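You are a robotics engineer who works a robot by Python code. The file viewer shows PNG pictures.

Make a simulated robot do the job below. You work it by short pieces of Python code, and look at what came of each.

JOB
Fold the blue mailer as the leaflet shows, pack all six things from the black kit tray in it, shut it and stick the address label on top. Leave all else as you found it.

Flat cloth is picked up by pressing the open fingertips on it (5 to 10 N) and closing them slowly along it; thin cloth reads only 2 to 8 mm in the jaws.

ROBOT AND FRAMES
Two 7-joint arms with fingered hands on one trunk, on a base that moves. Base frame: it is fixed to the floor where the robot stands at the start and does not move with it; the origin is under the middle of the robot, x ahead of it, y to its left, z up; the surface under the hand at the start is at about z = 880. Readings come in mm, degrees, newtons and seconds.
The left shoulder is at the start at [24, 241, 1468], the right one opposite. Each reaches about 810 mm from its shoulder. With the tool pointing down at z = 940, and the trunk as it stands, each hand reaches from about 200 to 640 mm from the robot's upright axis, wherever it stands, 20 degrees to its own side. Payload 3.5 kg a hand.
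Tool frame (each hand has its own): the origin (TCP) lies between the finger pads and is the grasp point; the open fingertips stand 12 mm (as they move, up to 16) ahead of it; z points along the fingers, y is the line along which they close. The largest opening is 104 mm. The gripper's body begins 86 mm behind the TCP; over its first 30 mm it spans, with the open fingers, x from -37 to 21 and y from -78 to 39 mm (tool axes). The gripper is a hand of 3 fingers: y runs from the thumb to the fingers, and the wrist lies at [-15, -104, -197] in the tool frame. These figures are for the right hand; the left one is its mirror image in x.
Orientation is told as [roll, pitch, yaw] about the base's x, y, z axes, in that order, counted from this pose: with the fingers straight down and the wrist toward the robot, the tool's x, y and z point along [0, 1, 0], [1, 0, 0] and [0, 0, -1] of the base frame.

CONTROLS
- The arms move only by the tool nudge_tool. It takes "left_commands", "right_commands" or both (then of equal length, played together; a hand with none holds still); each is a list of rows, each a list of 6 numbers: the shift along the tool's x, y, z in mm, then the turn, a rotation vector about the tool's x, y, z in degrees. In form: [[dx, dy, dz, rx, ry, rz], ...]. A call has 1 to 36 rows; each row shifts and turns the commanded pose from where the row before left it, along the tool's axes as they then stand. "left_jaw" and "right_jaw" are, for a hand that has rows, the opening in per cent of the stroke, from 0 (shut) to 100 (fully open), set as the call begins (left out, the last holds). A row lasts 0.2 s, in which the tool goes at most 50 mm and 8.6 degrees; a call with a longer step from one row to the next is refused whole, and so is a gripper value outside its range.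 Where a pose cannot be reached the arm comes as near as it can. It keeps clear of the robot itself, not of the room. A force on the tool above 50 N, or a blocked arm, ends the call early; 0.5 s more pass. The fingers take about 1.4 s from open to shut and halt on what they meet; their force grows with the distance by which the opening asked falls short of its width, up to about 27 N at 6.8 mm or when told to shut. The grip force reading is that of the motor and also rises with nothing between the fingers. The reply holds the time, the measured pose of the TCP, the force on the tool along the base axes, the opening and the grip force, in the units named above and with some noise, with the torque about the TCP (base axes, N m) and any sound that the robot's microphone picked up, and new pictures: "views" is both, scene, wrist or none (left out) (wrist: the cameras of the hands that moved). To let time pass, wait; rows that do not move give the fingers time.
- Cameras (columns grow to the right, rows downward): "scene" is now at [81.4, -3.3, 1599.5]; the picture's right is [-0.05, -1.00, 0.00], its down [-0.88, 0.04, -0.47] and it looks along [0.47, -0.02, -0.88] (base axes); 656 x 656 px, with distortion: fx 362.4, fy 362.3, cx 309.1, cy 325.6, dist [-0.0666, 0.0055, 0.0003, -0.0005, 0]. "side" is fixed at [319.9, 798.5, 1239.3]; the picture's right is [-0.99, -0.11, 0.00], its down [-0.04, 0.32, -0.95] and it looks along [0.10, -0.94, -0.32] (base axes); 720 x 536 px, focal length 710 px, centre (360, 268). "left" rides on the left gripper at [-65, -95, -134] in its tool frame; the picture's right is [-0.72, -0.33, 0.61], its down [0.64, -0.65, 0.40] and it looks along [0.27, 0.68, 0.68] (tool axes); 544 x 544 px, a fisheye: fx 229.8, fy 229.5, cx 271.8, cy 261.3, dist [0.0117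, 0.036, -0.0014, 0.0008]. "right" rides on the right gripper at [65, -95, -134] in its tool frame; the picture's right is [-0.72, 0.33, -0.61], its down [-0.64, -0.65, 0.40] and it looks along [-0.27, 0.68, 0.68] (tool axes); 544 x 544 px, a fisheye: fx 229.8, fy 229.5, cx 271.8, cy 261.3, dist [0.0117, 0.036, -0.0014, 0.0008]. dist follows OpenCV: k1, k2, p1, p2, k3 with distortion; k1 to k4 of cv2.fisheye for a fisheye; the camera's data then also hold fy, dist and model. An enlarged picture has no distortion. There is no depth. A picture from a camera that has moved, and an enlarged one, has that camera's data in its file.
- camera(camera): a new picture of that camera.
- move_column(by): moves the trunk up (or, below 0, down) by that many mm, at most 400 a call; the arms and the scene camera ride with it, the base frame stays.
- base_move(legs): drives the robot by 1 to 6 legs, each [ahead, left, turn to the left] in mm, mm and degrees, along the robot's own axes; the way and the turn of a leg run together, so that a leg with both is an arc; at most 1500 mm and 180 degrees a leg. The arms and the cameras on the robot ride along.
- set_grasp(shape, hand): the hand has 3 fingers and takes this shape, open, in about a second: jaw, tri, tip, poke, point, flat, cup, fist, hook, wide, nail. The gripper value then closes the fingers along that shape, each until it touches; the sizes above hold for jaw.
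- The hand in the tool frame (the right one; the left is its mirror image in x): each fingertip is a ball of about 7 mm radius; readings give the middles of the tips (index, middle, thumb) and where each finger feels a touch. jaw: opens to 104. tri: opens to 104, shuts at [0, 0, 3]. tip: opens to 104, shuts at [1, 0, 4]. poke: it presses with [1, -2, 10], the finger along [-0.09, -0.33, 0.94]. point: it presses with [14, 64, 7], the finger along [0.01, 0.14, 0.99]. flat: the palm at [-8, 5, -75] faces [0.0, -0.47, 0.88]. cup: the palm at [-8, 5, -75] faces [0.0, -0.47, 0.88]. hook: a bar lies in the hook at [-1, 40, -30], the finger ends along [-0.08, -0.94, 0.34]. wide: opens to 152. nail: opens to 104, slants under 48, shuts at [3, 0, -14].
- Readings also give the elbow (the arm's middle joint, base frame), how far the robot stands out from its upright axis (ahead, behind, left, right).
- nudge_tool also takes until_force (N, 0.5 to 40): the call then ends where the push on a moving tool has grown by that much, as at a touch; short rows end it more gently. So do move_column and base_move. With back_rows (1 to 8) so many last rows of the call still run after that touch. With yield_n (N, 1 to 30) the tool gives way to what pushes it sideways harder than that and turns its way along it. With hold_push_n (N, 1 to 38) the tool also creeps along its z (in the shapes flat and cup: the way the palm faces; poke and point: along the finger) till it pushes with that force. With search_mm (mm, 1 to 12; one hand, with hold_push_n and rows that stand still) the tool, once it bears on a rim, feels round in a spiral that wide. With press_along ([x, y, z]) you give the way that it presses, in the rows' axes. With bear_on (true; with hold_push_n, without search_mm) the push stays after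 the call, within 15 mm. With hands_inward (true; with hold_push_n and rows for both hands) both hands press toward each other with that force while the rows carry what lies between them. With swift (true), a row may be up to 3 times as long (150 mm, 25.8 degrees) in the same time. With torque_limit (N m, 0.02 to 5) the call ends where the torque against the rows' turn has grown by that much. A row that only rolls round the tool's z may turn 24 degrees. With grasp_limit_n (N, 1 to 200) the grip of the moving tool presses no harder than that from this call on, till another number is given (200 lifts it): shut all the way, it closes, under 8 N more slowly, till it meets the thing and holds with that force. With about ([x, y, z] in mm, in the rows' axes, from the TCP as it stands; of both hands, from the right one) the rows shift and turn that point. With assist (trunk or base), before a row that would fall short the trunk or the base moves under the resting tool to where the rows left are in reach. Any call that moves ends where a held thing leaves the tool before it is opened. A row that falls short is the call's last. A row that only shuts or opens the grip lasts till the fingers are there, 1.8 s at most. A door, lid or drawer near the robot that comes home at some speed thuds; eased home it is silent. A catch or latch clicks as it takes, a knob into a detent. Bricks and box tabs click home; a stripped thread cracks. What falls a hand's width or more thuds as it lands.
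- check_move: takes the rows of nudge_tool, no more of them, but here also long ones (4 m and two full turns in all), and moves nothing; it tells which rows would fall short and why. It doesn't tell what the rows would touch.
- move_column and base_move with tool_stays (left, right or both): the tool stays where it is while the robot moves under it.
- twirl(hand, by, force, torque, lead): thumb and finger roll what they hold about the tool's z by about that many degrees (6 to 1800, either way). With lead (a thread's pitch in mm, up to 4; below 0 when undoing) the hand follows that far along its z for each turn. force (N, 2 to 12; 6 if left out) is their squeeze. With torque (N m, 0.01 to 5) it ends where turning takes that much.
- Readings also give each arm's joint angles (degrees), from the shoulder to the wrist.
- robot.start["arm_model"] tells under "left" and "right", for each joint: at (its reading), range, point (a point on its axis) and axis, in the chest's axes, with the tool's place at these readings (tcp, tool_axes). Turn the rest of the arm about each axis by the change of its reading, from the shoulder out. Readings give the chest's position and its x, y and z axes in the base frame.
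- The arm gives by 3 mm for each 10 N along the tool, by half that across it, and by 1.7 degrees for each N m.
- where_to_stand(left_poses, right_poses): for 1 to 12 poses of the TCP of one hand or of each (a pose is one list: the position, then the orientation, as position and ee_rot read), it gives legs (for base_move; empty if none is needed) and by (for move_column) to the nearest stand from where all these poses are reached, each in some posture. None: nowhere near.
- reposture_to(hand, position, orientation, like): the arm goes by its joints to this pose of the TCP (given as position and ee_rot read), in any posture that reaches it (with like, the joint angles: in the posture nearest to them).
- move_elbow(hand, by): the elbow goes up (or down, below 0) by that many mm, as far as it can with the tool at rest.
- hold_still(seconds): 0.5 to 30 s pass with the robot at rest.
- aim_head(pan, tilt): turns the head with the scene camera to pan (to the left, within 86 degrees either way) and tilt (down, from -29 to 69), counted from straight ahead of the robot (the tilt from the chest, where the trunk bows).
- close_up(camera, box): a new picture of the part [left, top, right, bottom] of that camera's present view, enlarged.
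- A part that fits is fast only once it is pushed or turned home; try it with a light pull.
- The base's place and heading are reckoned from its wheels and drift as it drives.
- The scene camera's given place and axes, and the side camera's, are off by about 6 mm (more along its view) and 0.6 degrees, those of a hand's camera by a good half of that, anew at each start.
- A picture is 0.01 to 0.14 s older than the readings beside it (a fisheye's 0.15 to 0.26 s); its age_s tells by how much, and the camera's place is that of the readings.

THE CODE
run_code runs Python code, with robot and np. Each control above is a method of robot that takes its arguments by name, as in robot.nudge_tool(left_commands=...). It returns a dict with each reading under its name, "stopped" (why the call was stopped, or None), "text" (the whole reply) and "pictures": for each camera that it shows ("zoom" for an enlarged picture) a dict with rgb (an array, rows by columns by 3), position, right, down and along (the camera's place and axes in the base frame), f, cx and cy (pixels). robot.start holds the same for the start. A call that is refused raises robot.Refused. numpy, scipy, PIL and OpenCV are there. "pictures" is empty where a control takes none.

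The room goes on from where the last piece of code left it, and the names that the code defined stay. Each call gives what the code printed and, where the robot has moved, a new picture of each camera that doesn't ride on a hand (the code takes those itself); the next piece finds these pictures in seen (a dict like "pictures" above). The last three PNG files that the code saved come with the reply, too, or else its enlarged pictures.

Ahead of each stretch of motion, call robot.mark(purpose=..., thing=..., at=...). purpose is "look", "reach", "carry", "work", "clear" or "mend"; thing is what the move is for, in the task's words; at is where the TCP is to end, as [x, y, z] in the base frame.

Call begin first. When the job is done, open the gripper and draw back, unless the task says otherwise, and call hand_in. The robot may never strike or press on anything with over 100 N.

Request:
begin()

```text
The code runs in /workdir/runs/start0.
time: 0.0
left_position: [506.3, 42.2, 1117.7]
left_ee_rot: [0.0, 0.0, 0.0]
left_contact_force: [-0.6, -0.3, -0.4]
left_moment: [-0.01, -0.02, 0.01]
left_gripper_width: 103.8
left_grasp_force: 0.1
left_shape: jaw
left_fingertips: [[-6.0, 57.4, 3.3], [11.2, 58.4, 3.7], [-0.8, -59.2, 2.3]]
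left_joint angles: [38.7, 8.1, -48.6, 91.4, 6.2, -86.1, 48.4]
left_elbow: [225.4, 262.2, 1241.8]
right_position: [334.8, -239.1, 1155.5]
right_ee_rot: [0.0, 0.1, -0.1]
right_contact_force: [-0.8, 0.0, 0.2]
right_moment: [-0.02, -0.03, -0.01]
right_gripper_width: 103.6
right_grasp_force: 0.1
right_shape: jaw
right_fingertips: [[5.3, 58.3, 3.3], [-11.6, 58.6, 4.1], [-0.1, -59.0, 2.5]]
right_joint angles: [8.2, 53.4, -28.9, 143.8, 22.1, -88.1, 54.9]
right_elbow: [73.4, -475.7, 1279.3]
trunk travel left (down, up): [-562.0, 192.0]
robot x, y, heading: [-2.0, 0.5, -0.0]
stands out: [582.0, 240.0, 330.0, 546.0]
chest position: [3.0, -0.4, 1468.1]
chest axes: [[0.9999, 0.0, -0.01], [0.0, 1.0, 0.0], [0.01, 0.0, 0.9999]]
head pan, tilt: [-2.8, 62.2]
at 0 s; pictures: scene, side
```

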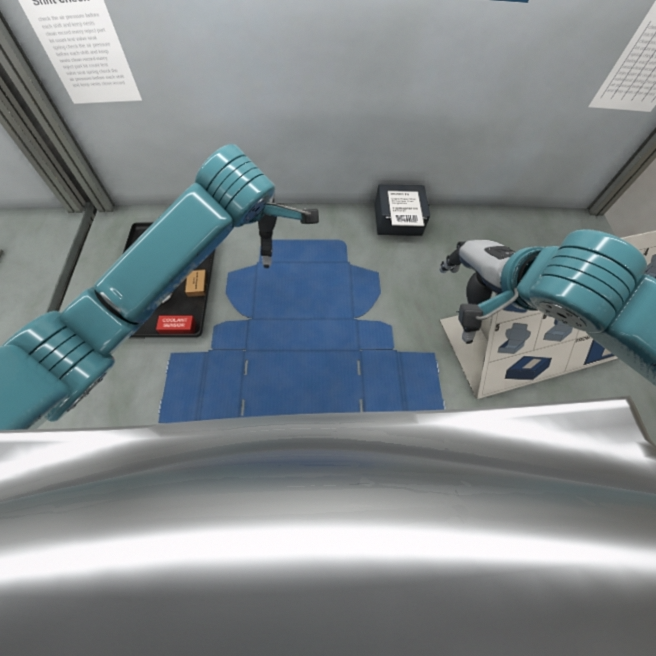

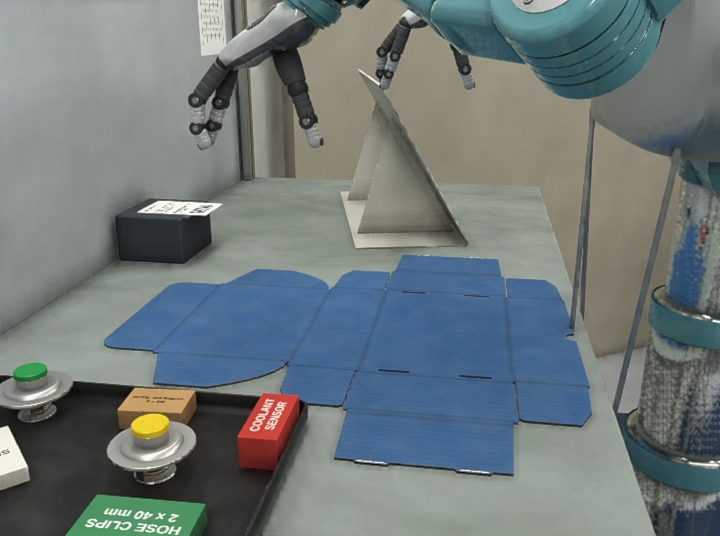

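```python
import numpy as np, cv2, os
from PIL import Image
print(os.getcwd())
print(robot.start.keys())
def save(p,name):
    Image.fromarray(p['rgb']).save(name)
r=robot.camera(camera='right'); save(r['pictures']['right'],'r.png')
print({k:v for k,v in r['pictures']['right'].items() if k!='rgb'})
r=robot.camera(camera='left'); save(r['pictures']['left'],'l.png')
r=robot.close_up(camera='scene',box=[430,220,656,420]); save(r['pictures']['zoom'],'z.png')
print({k:v for k,v in r['pictures']['zoom'].items() if k!='rgb'})
print(robot.start['arm_model'])
```

```text
/workdir/runs/start0
dict_keys(['stopped', 'text', 'time', 'left_position', 'left_ee_rot', 'left_contact_force', 'left_moment', 'left_gripper_width', 'left_grasp_force', 'left_shape', 'left_fingertips', 'left_joint angles', 'left_elbow', 'right_position', 'right_ee_rot', 'right_contact_force', 'right_moment', 'right_gripper_width', 'right_grasp_force', 'right_shape', 'right_fingertips', 'right_joint angles', 'right_elbow', 'trunk travel left (down, up)', 'robot x, y, heading', 'stands out', 'chest position', 'chest axes', 'head pan, tilt', 'pictures', 'arm_model'])
{'position': array([ 239.9, -173.7, 1291.4]), 'right': array([ 0.3287, -0.7186,  0.6128]), 'down': array([-0.653 , -0.6417, -0.4022]), 'along': array([ 0.6822, -0.268 , -0.6803]), 'f': 229.8, 'cx': 271.8, 'cy': 261.3, 'fy': 229.5, 'dist': array([ 0.0117,  0.036 , -0.0014,  0.0008]), 'model': 'fisheye', 'age_s': 0.167}
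{'position': array([  81.4,   -3.3, 1599.5]), 'right': array([-0.0495, -0.9988,  0.    ]), 'down': array([-0.8835,  0.0437, -0.4665]), 'along': array([ 0.4659, -0.0231, -0.8845]), 'f': 944.2, 'cx': -317.6, 'cy': 344.2, 'age_s': 0.093}
{'left': {'at': [38.71, 8.08, -48.57, 91.43, 6.21, -86.13, 48.36], 'range': [[-66.0, 170.0], [-23.0, 147.0], [-147.0, 147.0], [2.0, 144.0], [-164.0, 164.0], [-115.0, 115.0], [-172.0, 172.0]], 'point': [[20.0, 173.5, 0.0], [20.0, 240.5, 0.0], [76.0, 253.2, -69.9], [223.4, 261.6, -223.5], [292.1, 198.7, -214.2], [399.4, 57.5, -147.8], [432.9, 57.5, -191.4]], 'axis': [[0.0, -1.0, 0.0], [0.7804, 0.0, 0.6253], [-0.6191, -0.1406, 0.7726], [-0.5269, -0.6551, -0.5414], [-0.5666, 0.7456, -0.3507], [-0.5923, -0.6645, -0.4556], [-0.6097, 0.0, 0.7926]], 'slides': [False, False, False, False, False, False, False], 'tcp': [505.8, 42.4, -344.0], 'tool_axes': [[0.0, 1.0, 0.0], [1.0, 0.0, 0.01], [0.01, 0.0, -1.0]]}, 'right': {'at': [8.19, 53.36, -28.85, 143.81, 22.15, -88.13, 54.87], 'range': [[-66.0, 170.0], [-23.0, 147.0], [-147.0, 147.0], [2.0, 144.0], [-164.0, 164.0], [-115.0, 115.0], [-172.0, 172.0]], 'point': [[20.0, -173.5, 0.0], [20.0, -240.5, 0.0], [27.7, -313.1, -53.4], [72.1, -474.3, -185.6], [137.3, -408.3, -172.7], [227.4, -253.6, -111.4], [260.9, -253.6, -155.0]], 'axis': [[0.0, -1.0, 0.0], [-0.9898, 0.0, -0.1424], [0.085, -0.8024, -0.5907], [0.3775, -0.5227, 0.7644], [0.4758, 0.8176, 0.3241], [0.6491, -0.5751, 0.4979], [0.6087, 0.0001, -0.7934]], 'slides': [False, False, False, False, False, False, False], 'tcp': [333.6, -238.4, -307.7], 'tool_axes': [[-0.0004, 1.0, -0.0002], [1.0, 0.0004, 0.0086], [0.0086, -0.0001, -1.0]]}}
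at 0 s; pictures: r.png, l.png, z.png
```

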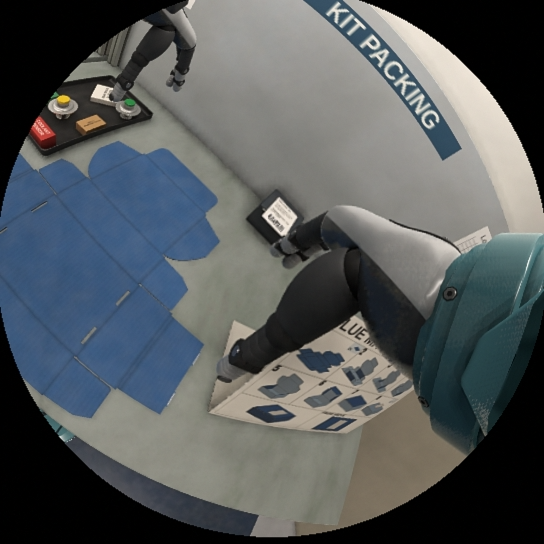

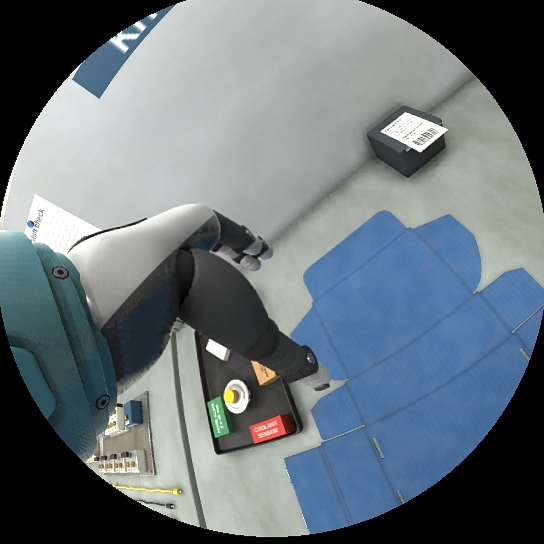

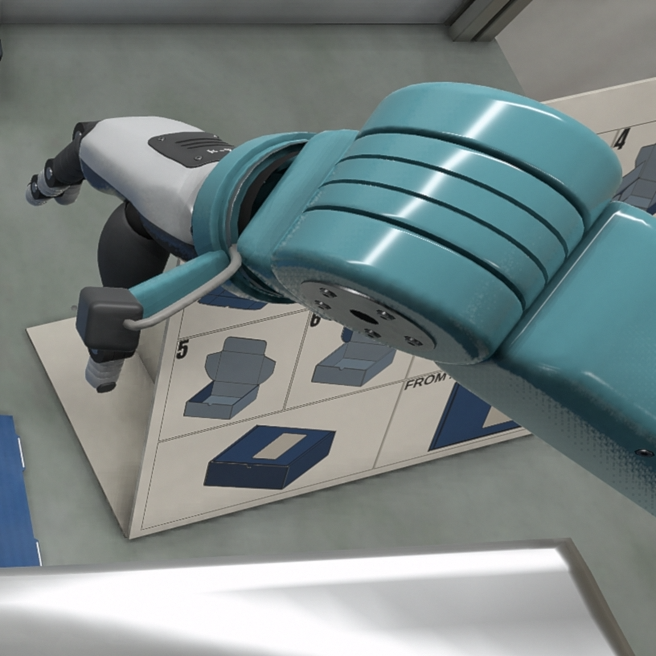

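```python
r=robot.close_up(camera='right',box=[200,290,430,450]); save(r['pictures']['zoom'],'z1.png')
r=robot.close_up(camera='right',box=[270,310,420,430]); save(r['pictures']['zoom'],'z2.png')
r=robot.close_up(camera='side',box=[80,220,620,500]); save(r['pictures']['zoom'],'z3.png')
```

```text
at 0 s; pictures: z1.png, z2.png, z3.png
```

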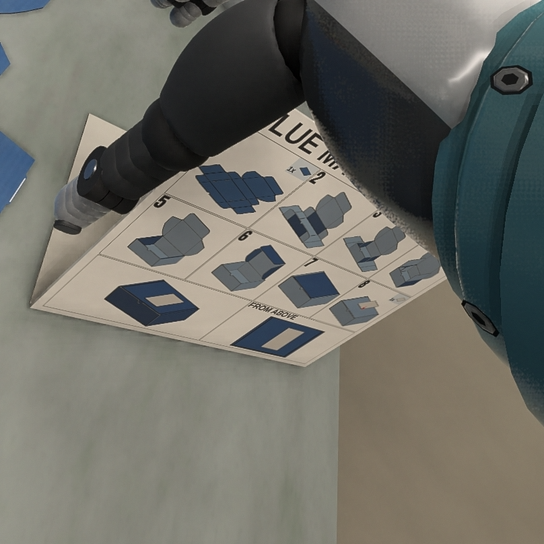

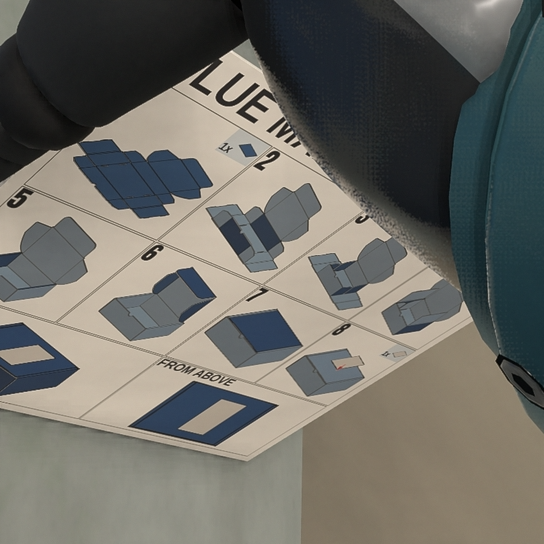

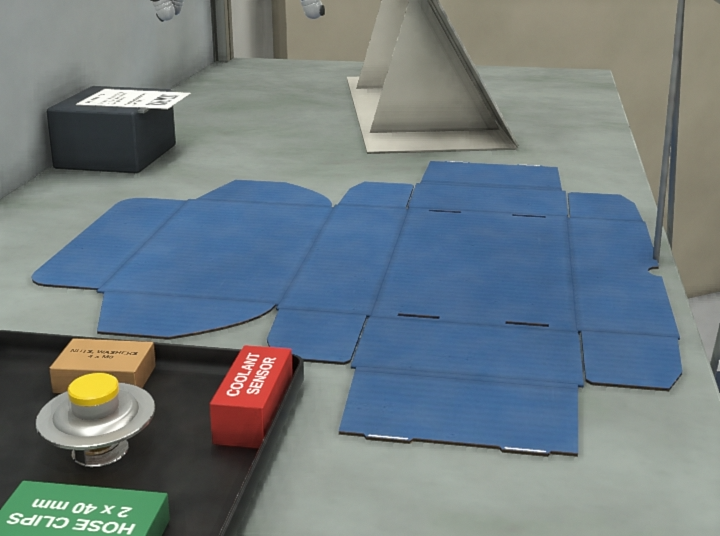

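```python
from scipy.spatial.transform import Rotation as Rot
def proj(p,P):
    P=np.atleast_2d(np.array(P,float)); d=P-np.array(p['position'])
    x=d@np.array(p['right']); y=d@np.array(p['down']); z=d@np.array(p['along'])
    fx=p['f']; fy=p.get('fy',fx)
    if p.get('model')=='fisheye':
        r=np.hypot(x,y); th=np.arctan2(r,z); k=p['dist']
        td=th*(1+k[0]*th**2+k[1]*th**4+k[2]*th**6+k[3]*th**8)
        s=td/np.maximum(r,1e-9)
        return np.stack([fx*x*s+p['cx'],fy*y*s+p['cy']],-1)
    a=x/z;b=y/z
    if 'dist' in p:
        k1,k2,p1,p2,k3=p['dist']; r2=a*a+b*b; f=1+k1*r2+k2*r2**2+k3*r2**3
        a,b=a*f+2*p1*a*b+p2*(r2+2*a*a), b*f+p1*(r2+2*b*b)+2*p2*a*b
    return np.stack([fx*a+p['cx'],fy*b+p['cy']],-1)
def ray(p,uv):
    fx=p['f']; fy=p.get('fy',fx)
    a=(uv[0]-p['cx'])/fx; b=(uv[1]-p['cy'])/fy
    if p.get('model')=='fisheye':
        td=np.hypot(a,b); k=p['dist']; th=td
        for i in range(30):
            f=th*(1+k[0]*th**2+k[1]*th**4+k[2]*th**6+k[3]*th**8)-td
            df=1+3*k[0]*th**2+5*k[1]*th**4+7*k[2]*th**6+9*k[3]*th**8
            th-=f/df
        s=np.sin(th)/max(td,1e-9); v=np.array([a*s,b*s,np.cos(th)])
    else:
        if 'dist' in p:
            k1,k2,p1,p2,k3=p['dist']; a0,b0=a,b
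            for i in range(30):
                r2=a*a+b*b; f=1+k1*r2+k2*r2**2+k3*r2**3
                a,b=(a0-2*p1*a*b-p2*(r2+2*a*a))/f,(b0-p1*(r2+2*b*b)-2*p2*a*b)/f
        v=np.array([a,b,1.])
    d=v[0]*np.array(p['right'])+v[1]*np.array(p['down'])+v[2]*np.array(p['along'])
    return np.array(p['position'],float), d/np.linalg.norm(d)
def onz(p,uv,z):
    o,d=ray(p,uv); return o+d*(z-o[2])/d[2]
def tri(*obs):
    A=np.zeros((3,3));b=np.zeros(3);rs=[]
    for p,uv in obs:
        o,d=ray(p,uv); M=np.eye(3)-np.outer(d,d); A+=M;b+=M@o; rs.append((o,M))
    X=np.linalg.solve(A,b); return X,[round(float(np.linalg.norm(M@(X-o))),1) for o,M in rs]
def warp(p,O,U,V,w,h):
    jj,ii=np.meshgrid(np.arange(w),np.arange(h))
    P=np.array(O,float)+jj[...,None]*np.array(U,float)+ii[...,None]*np.array(V,float)
    uv=proj(p,P.reshape(-1,3)).reshape(h,w,2).astype(np.float32)
    return cv2.remap(np.ascontiguousarray(p['rgb']),uv[...,0],uv[...,1],cv2.INTER_CUBIC)
def top(p,z,x0,x1,y0,y1,s=2,grid=50):
    w=int((y1-y0)*s);h=int((x1-x0)*s)
    im=warp(p,[x1,y1,z],[0,-1/s,0],[-1/s,0,0],w,h).copy()
    if grid:
        for x in range(int(np.ceil(x0/grid))*grid,int(x1)+1,grid):
            v=int((x1-x)*s); 
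            for y in range(int(np.ceil(y0/grid))*grid,int(y1)+1,grid):
                u=int((y1-y)*s); cv2.drawMarker(im,(u,v),(255,255,0),cv2.MARKER_CROSS,7,1)
            cv2.putText(im,str(x),(2,v+4),cv2.FONT_HERSHEY_SIMPLEX,0.4,(255,0,0),1)
        for y in range(int(np.ceil(y0/grid))*grid,int(y1)+1,grid):
            u=int((y1-y)*s); cv2.putText(im,str(y),(u-12,12),cv2.FONT_HERSHEY_SIMPLEX,0.4,(255,0,0),1)
    return im
def sv(im,name): Image.fromarray(im).save(name)
def zoom(cam,box,name=None):
    p=robot.close_up(camera=cam,box=[int(b) for b in box])['pictures']['zoom']
    if name: save(p,name)
    return p
def cam(c,name=None):
    p=robot.camera(camera=c)['pictures'][c]
    if name: save(p,name)
    return p
np.set_printoptions(precision=1,suppress=True,linewidth=160)
S0=robot.start['pictures']['scene']; D0=robot.start['pictures']['side']
R0=cam('right');L0=cam('left')
# leaflet corners
print(tri((S0,(476,399)),(D0,(467,245)),(R0,(208,412))))
zoom('right',[285,335,375,405],'z1.png')
zoom('right',[320,340,410,415],'z2.png')
sv(top(S0,882,150,750,-350,450,1.4),'t.png')
```

```text
(array([ 265.2, -348.2,  898.2]), [2.5, 1.8, 4.2])
at 0 s; pictures: z1.png, z2.png, t.png
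```

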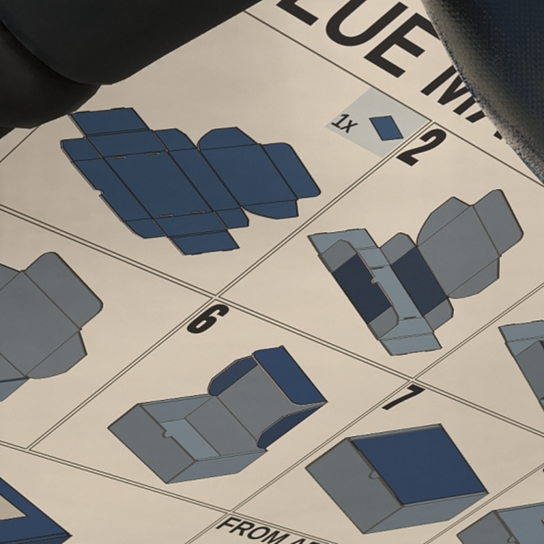

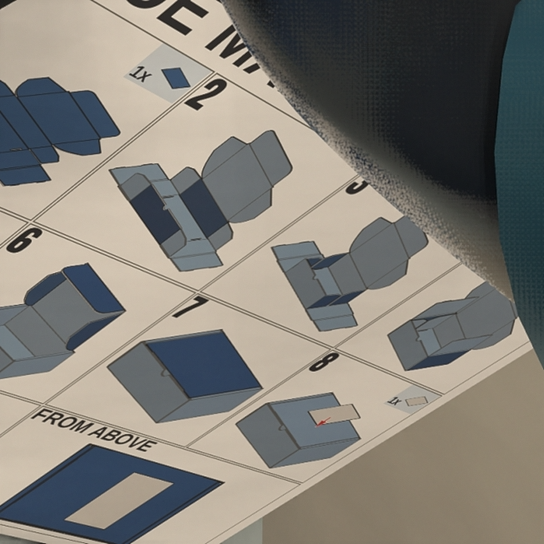

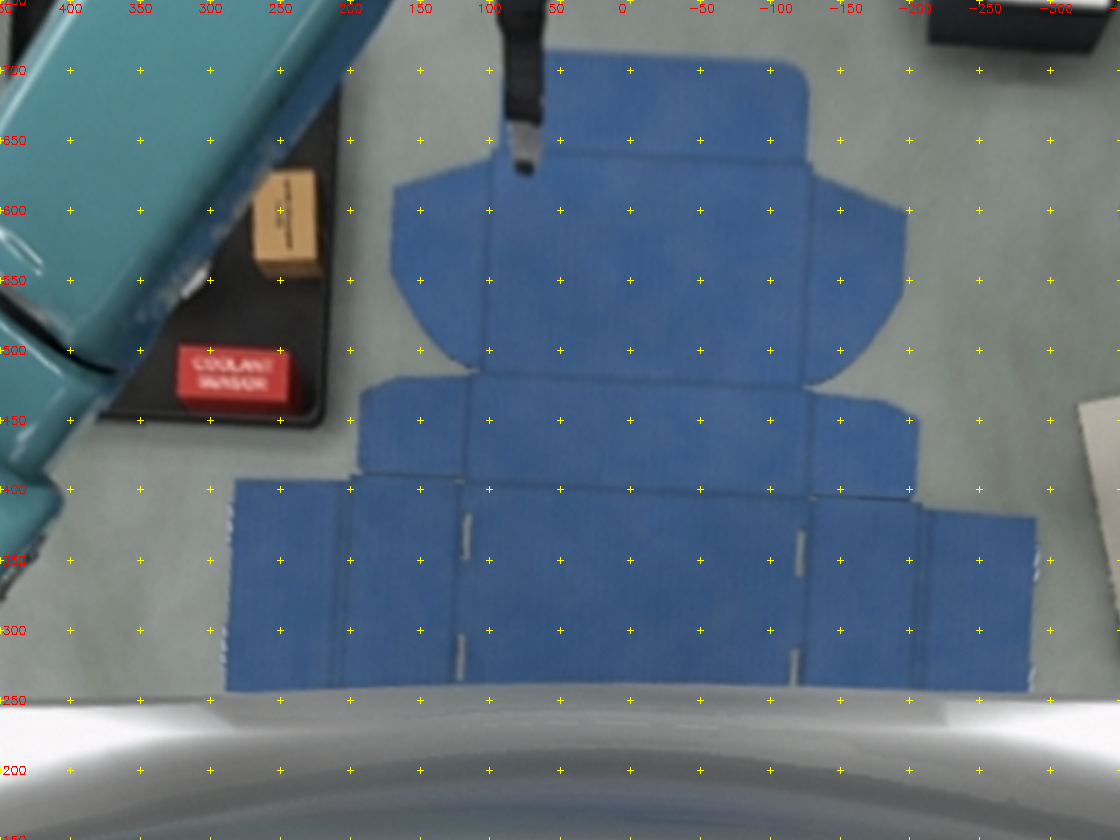

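```python
Z=zoom('right',[270,310,420,430])
# homography: grid crossing points in the leaflet (col,row)
Za=zoom('right',[285,335,375,405]); Zb=zoom('right',[320,340,410,415]); Zc=zoom('right',[245,360,335,440]); Zd=zoom('right',[350,345,420,410])
def conv(pa,uv,pb):
    o,d=ray(pa,uv); return proj(pb,o+d*300)[0]
src=[conv(Za,(216,299),Z),conv(Za,(432,121),Z),conv(Za,(28,449),Z),conv(Zb,(201,291),Z),conv(Zb,(187,447),Z),conv(Za,(233,512),Z)]
dst=[(300,400),(300,100),(300,700),(600,400),(900,700),(600,700)]
H,_=cv2.findHomography(np.array(src),np.array(dst,float))
def rect(p,x0,y0,x1,y1,s):
    jj,ii=np.meshgrid(np.arange(int((x1-x0)*s)),np.arange(int((y1-y0)*s)))
    q=np.stack([jj/s+x0,ii/s+y0,np.ones_like(jj)],-1)@np.linalg.inv(H).T
    u=q[...,0]/q[...,2];v=q[...,1]/q[...,2]
    d=((u-Z['cx'])/Z['f'])[...,None]*Z['right']+((v-Z['cy'])/Z['f'])[...,None]*Z['down']+Z['along']
    uv=proj(p,(Z['position']+300*d).reshape(-1,3)).reshape(*u.shape,2).astype(np.float32)
    return cv2.remap(np.ascontiguousarray(p['rgb']),uv[...,0],uv[...,1],cv2.INTER_CUBIC)
sv(rect(Z,-20,0,1220,1050,1),'z1.png')
sv(rect(Zb,300,100,1200,700,1.4),'z2.png')
sv(rect(Zd,600,100,1200,700,1.8),'z3.png')
```

```text
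at 0 s; pictures: z1.png, z2.png, z3.png
```

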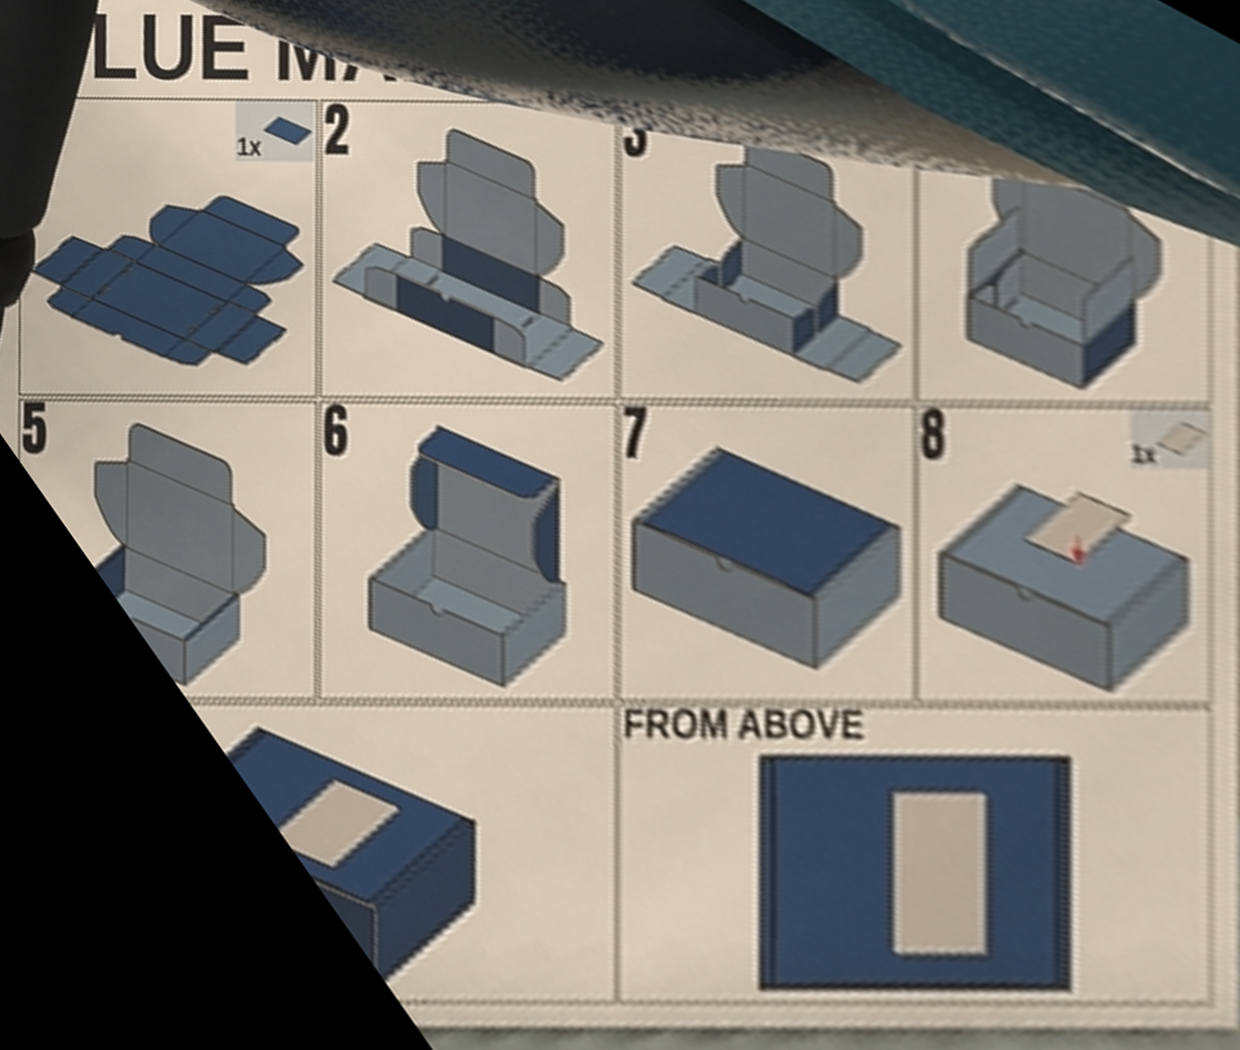

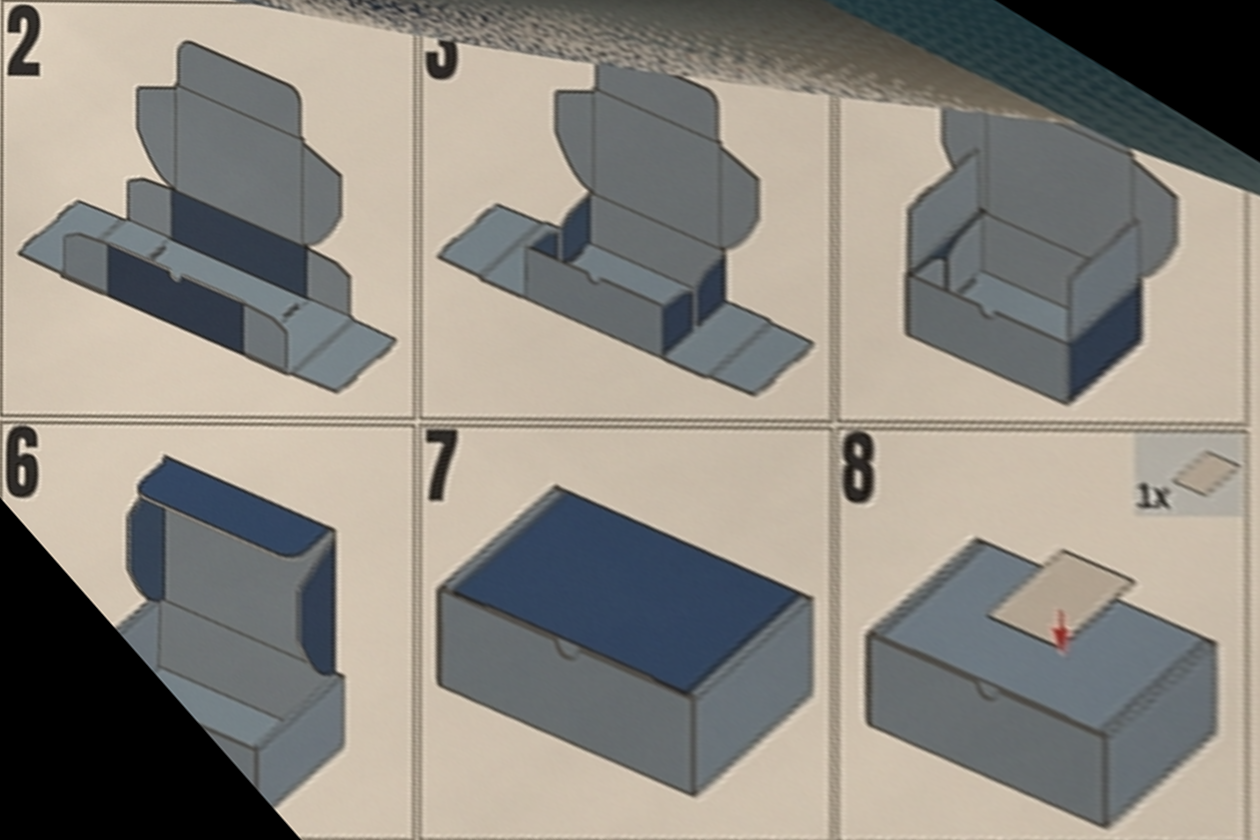

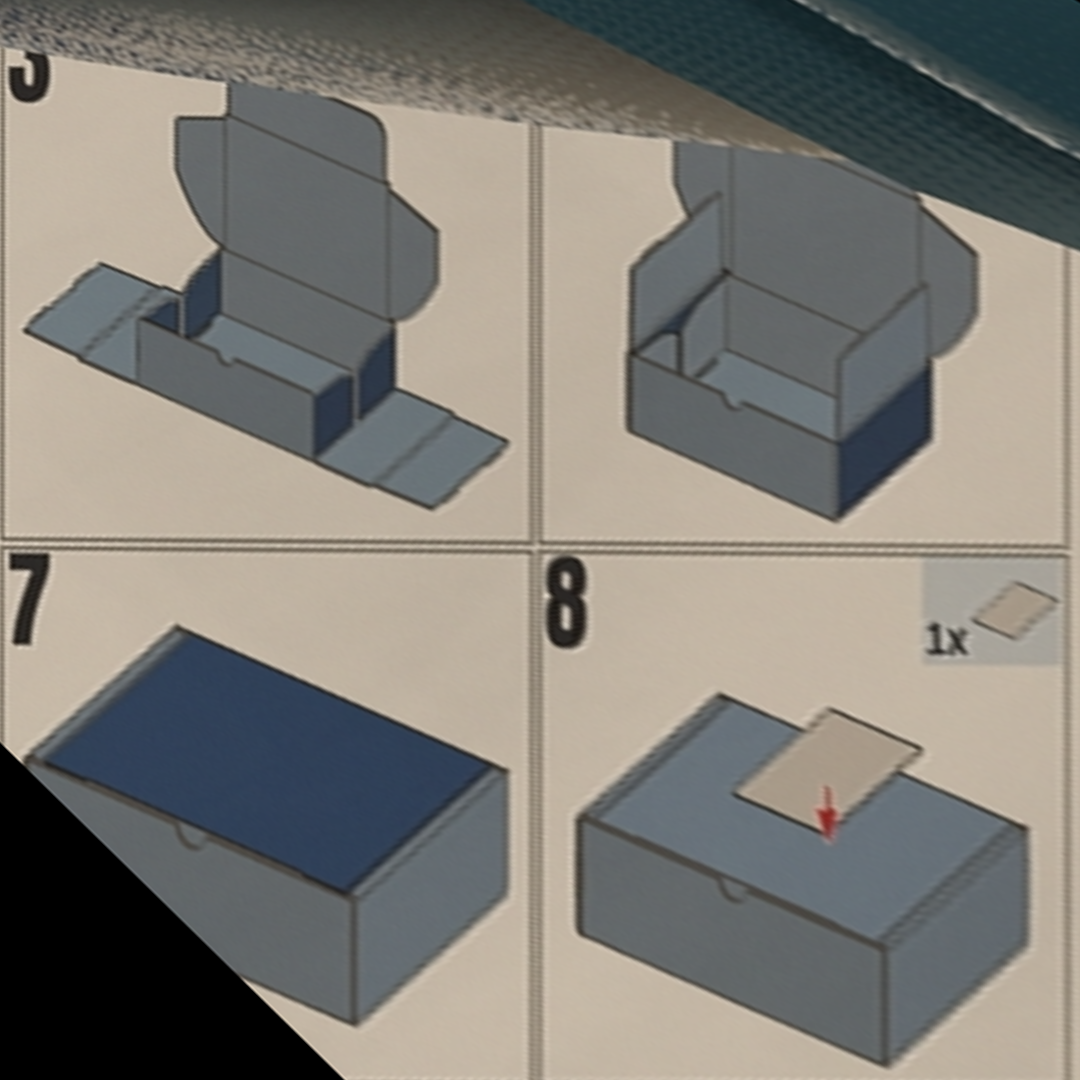

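```python
ZS=zoom('scene',[150,220,460,440],'z1.png')
ZD1=zoom('side',[320,240,610,490],'z2.png')
ZD2=zoom('side',[90,240,380,420],'z3.png')
```

```text
at 0 s; pictures: z1.png, z2.png, z3.png
```

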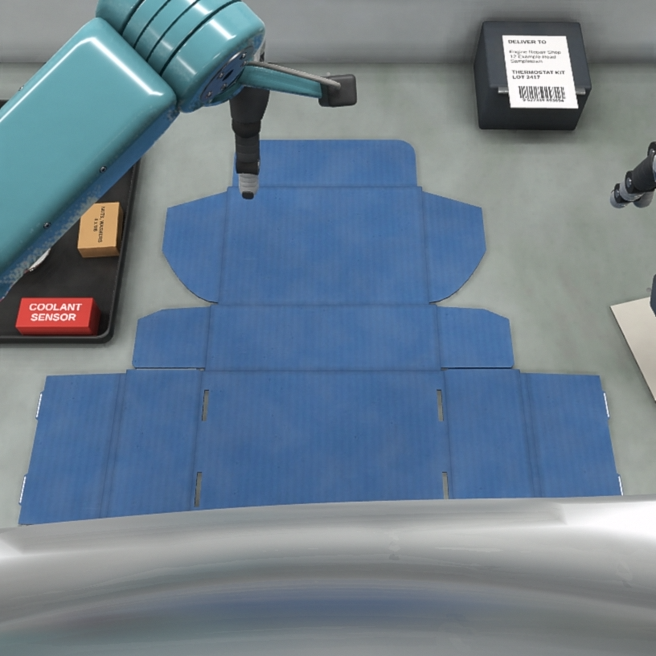

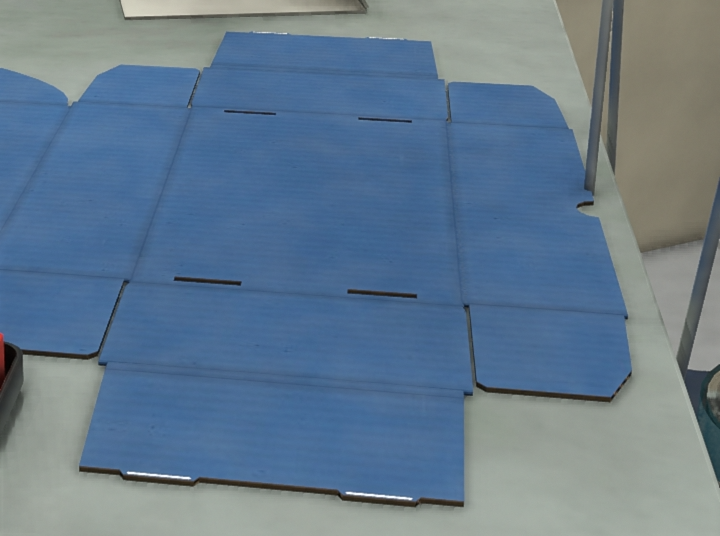

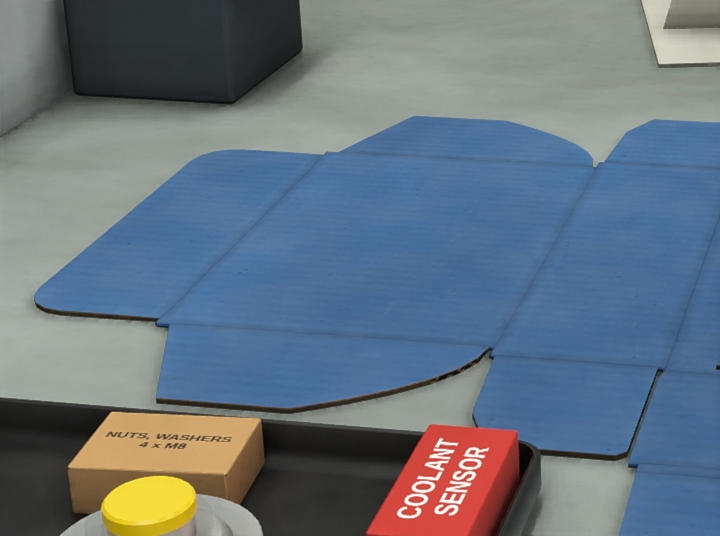

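```python
for a,b in [((206.5,390),(176,277)),((205,420),(241,282)),((439,390),(225,110.5)),((441,420),(276,113)),((47,376),(80,466)),((600,376),(226,32))]:
    print(tri((ZS,a),(ZD1,b)))
for a,b in [((167,207),(157,399)),((482,207),(414,116)),((422,187),(326,152))]:
    print(tri((ZS,a),(ZD2,b)))
sv(top(D0,883,100,750,-350,400,1.5),'z1.png')
sv(top(R0,883,100,750,-350,400,1.5),'z2.png')
sv(top(L0,883,100,850,-350,500,1.3),'z3.png')
```

```text
(array([376.3, 113.5, 894.1]), [1.6, 1.6])
(array([344.1, 114.1, 893.6]), [2.0, 2.0])
(array([ 364.1, -120.4,  896.3]), [1.3, 1.3])
(array([ 331.8, -118.7,  896.8]), [1.7, 1.7])
(array([401.1, 277.4, 890.9]), [1.7, 1.7])
(array([ 371.7, -285.3,  896.9]), [0.7, 0.7])
(array([606.8, 165.9, 892.4]), [1.7, 1.7])
(array([ 587.2, -195.4,  896. ]), [0.8, 0.8])
(array([ 621.8, -130. ,  894.1]), [0.2, 0.2])
at 0 s; pictures: z1.png, z2.png, z3.png
```

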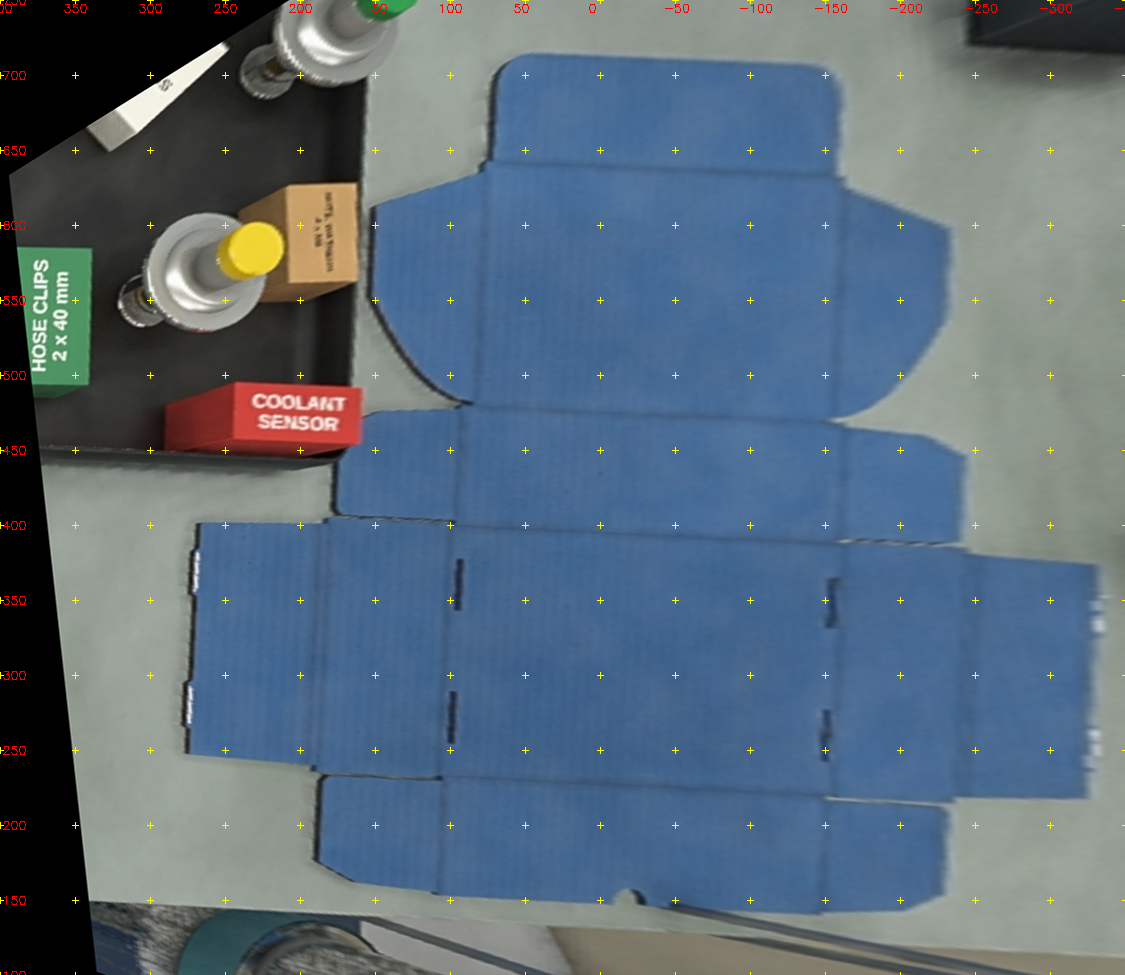

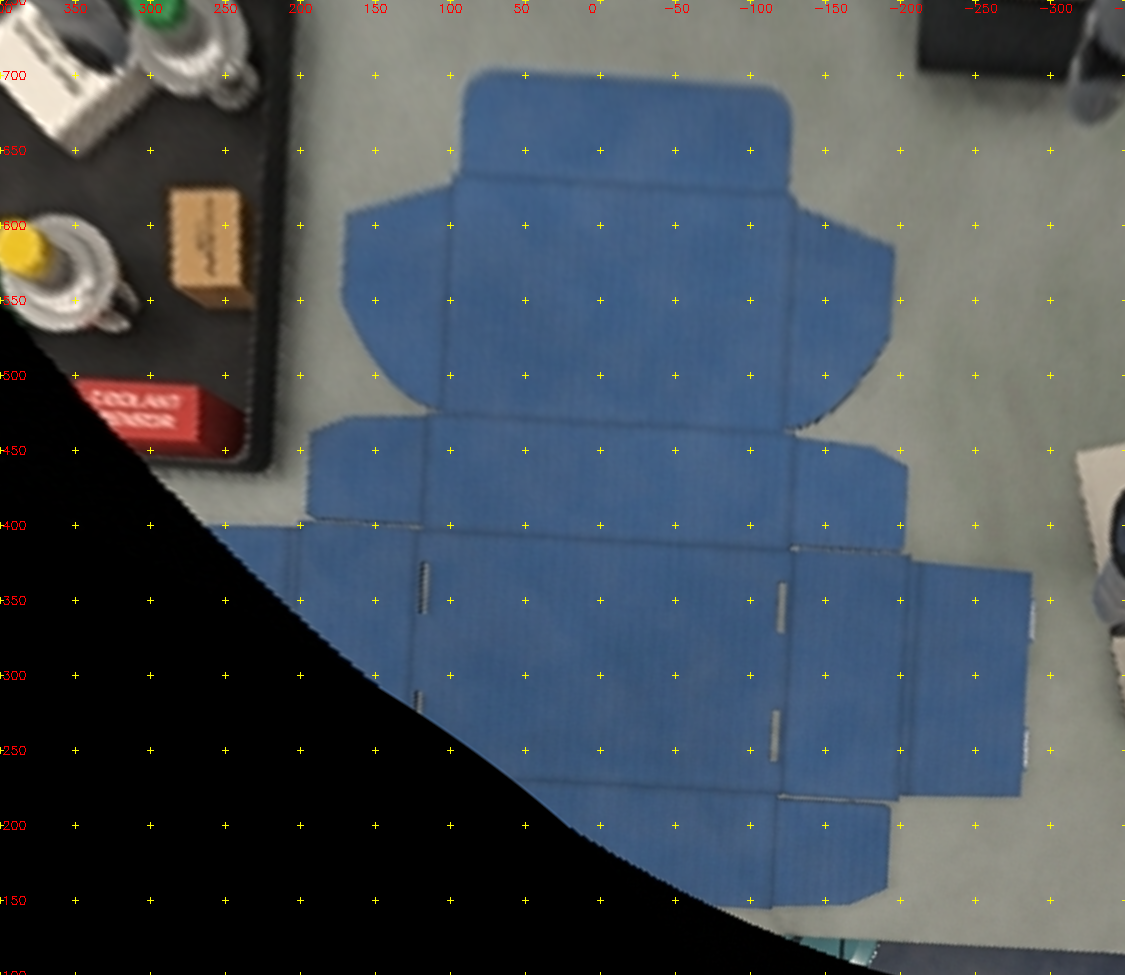

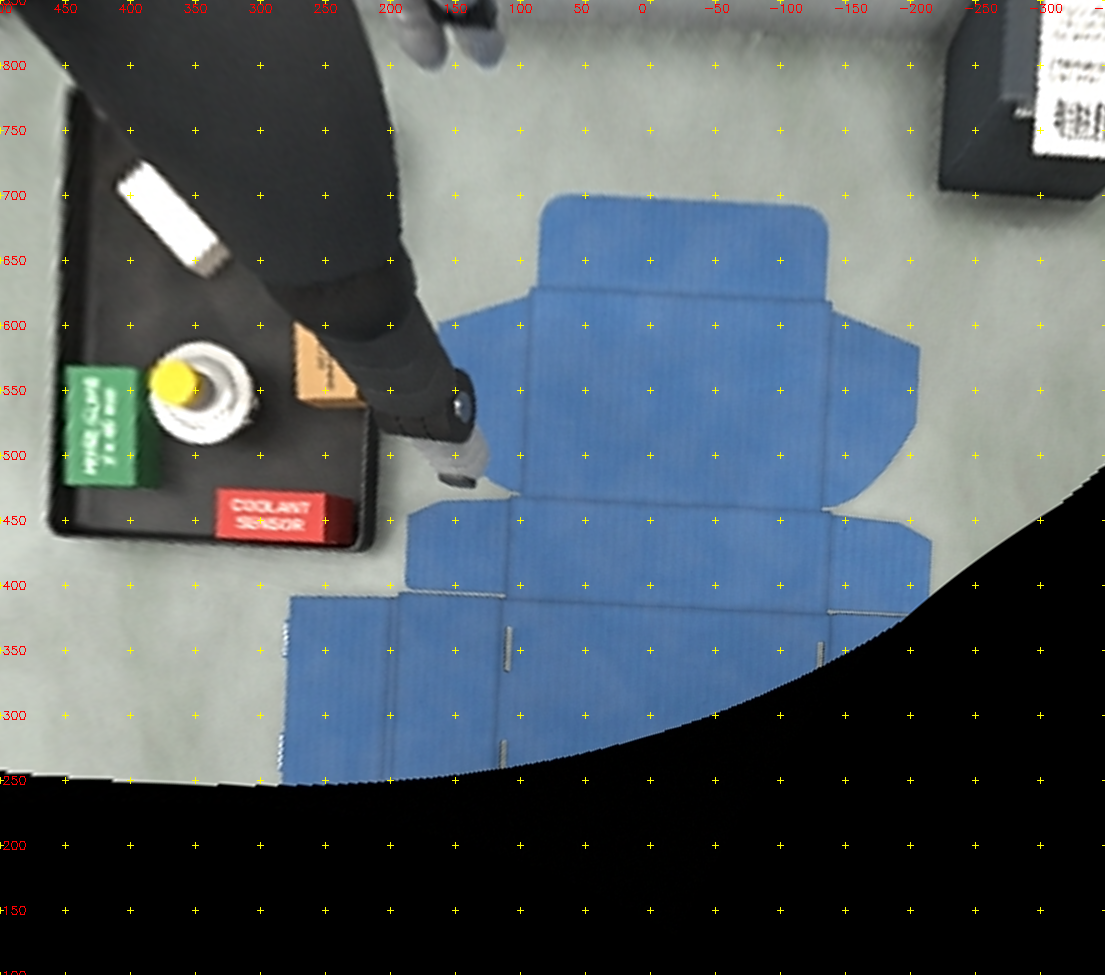

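```python
ZH=zoom('side',[170,0,350,160],'z1.png')
ZH2=zoom('side',[365,0,495,100],'z2.png')
ZE=zoom('side',[480,340,640,480],'z3.png')
print(robot.start['text'][:200])
```

```text
time: 0.0
left_position: [506.3, 42.2, 1117.7]
left_ee_rot: [0.0, 0.0, 0.0]
left_contact_force: [-0.6, -0.3, -0.4]
left_moment: [-0.01, -0.02, 0.01]
left_gripper_width: 103.8
left_grasp_force: 0.1
lef
at 0 s; pictures: z1.png, z2.png, z3.png
```

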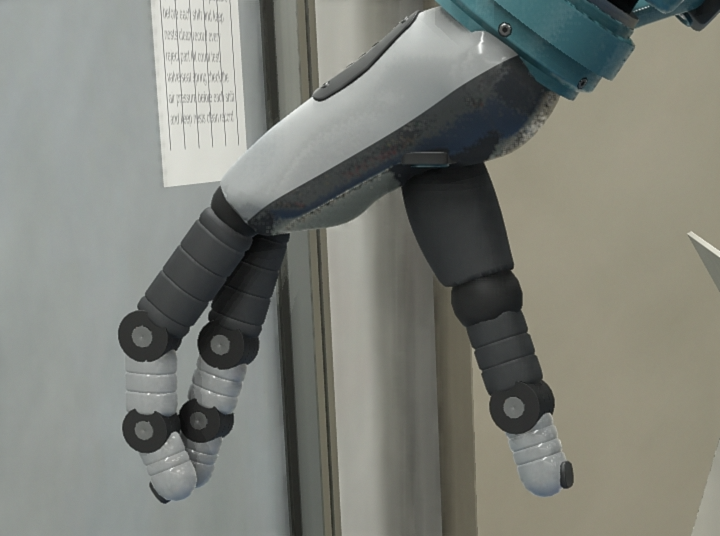

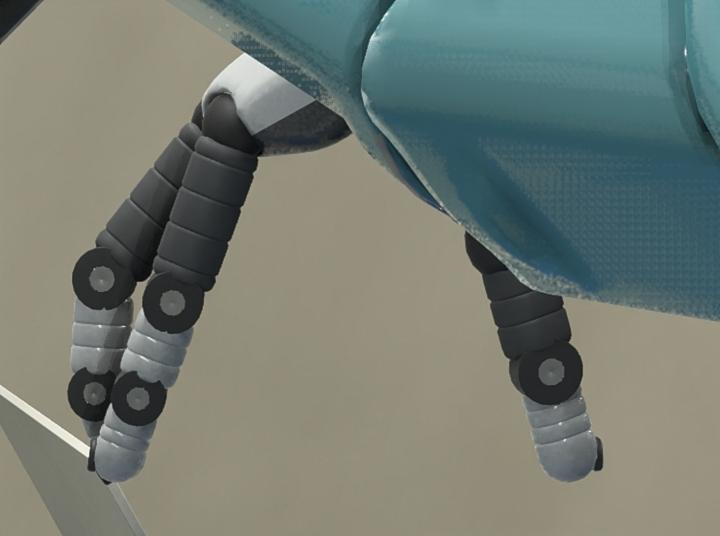

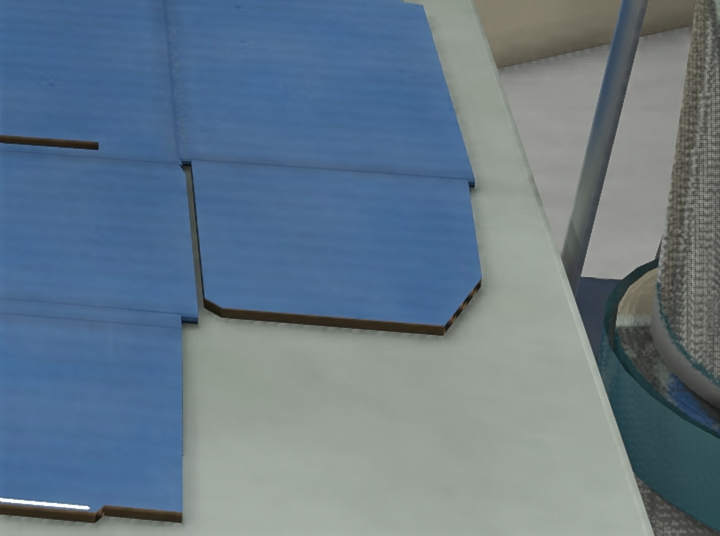

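```python
RD=np.array([[0,1,0],[1,0,0],[0,0,-1.]]).T
def RM(rpy): return Rot.from_euler('xyz',rpy,degrees=True).as_matrix()@RD
def RPY(R): return Rot.from_matrix(R@RD.T).as_euler('xyz',degrees=True)
def rx(a): return Rot.from_euler('x',a,degrees=True).as_matrix()
def ry(a): return Rot.from_euler('y',a,degrees=True).as_matrix()
def rz(a): return Rot.from_euler('z',a,degrees=True).as_matrix()
def ori(yaw=0,tilt=0,side=0):
    # tilt>0: fingers point away from the wrist (wrist sinks); side: lean about the closing line
    return rz(yaw)@ry(-tilt)@rx(side)@RD
ST=dict(robot.start)
def pose(h,st=None):
    st=st or ST
    return np.array(st[h+'_position'],float),RM(st[h+'_ee_rot'])
def tips(h,st=None):
    st=st or ST
    p,R=pose(h,st); return p+np.array(st[h+'_fingertips'])@R.T
for yaw,tilt,P in [(0,0,(680,-20,890)),(0,-10,(680,-20,890)),(20,-10,(680,-60,890)),(0,15,(170,-50,890)),(45,15,(170,-50,890)),(90,15,(635,-110,890)),(60,15,(635,-110,890)),(45,15,(510,-165,890)),(90,15,(300,-265,890))]:
    R=ori(yaw,tilt)
    r=robot.where_to_stand(right_poses=[list(P)+list(map(float,RPY(R)))])
    print(yaw,tilt,P,r['text'][:200])
# leaflet top, tray and label
print(tri((D0,(361,69)),(S0,(540,250))))
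```

```text
0 0 (680, -20, 890) legs: [[0.0, 0.0, 30.0]]
by: -200.0
0 -10 (680, -20, 890) legs: [[0.0, 0.0, 60.0]]
by: -200.0
20 -10 (680, -60, 890) legs: [[0.0, 0.0, 60.0]]
by: -200.0
0 15 (170, -50, 890) legs: [[-75.0, 0.0, 0.0]]
by: 0.0
45 15 (170, -50, 890) legs: []
by: 0.0
90 15 (635, -110, 890) legs: []
by: -500.0
60 15 (635, -110, 890) legs: []
by: -400.0
45 15 (510, -165, 890) legs: []
by: -200.0
90 15 (300, -265, 890) legs: []
by: -100.0
(array([ 438.9, -386.8, 1170.3]), [12.5, 12.5])
at 0 s; pictures: scene, side
```

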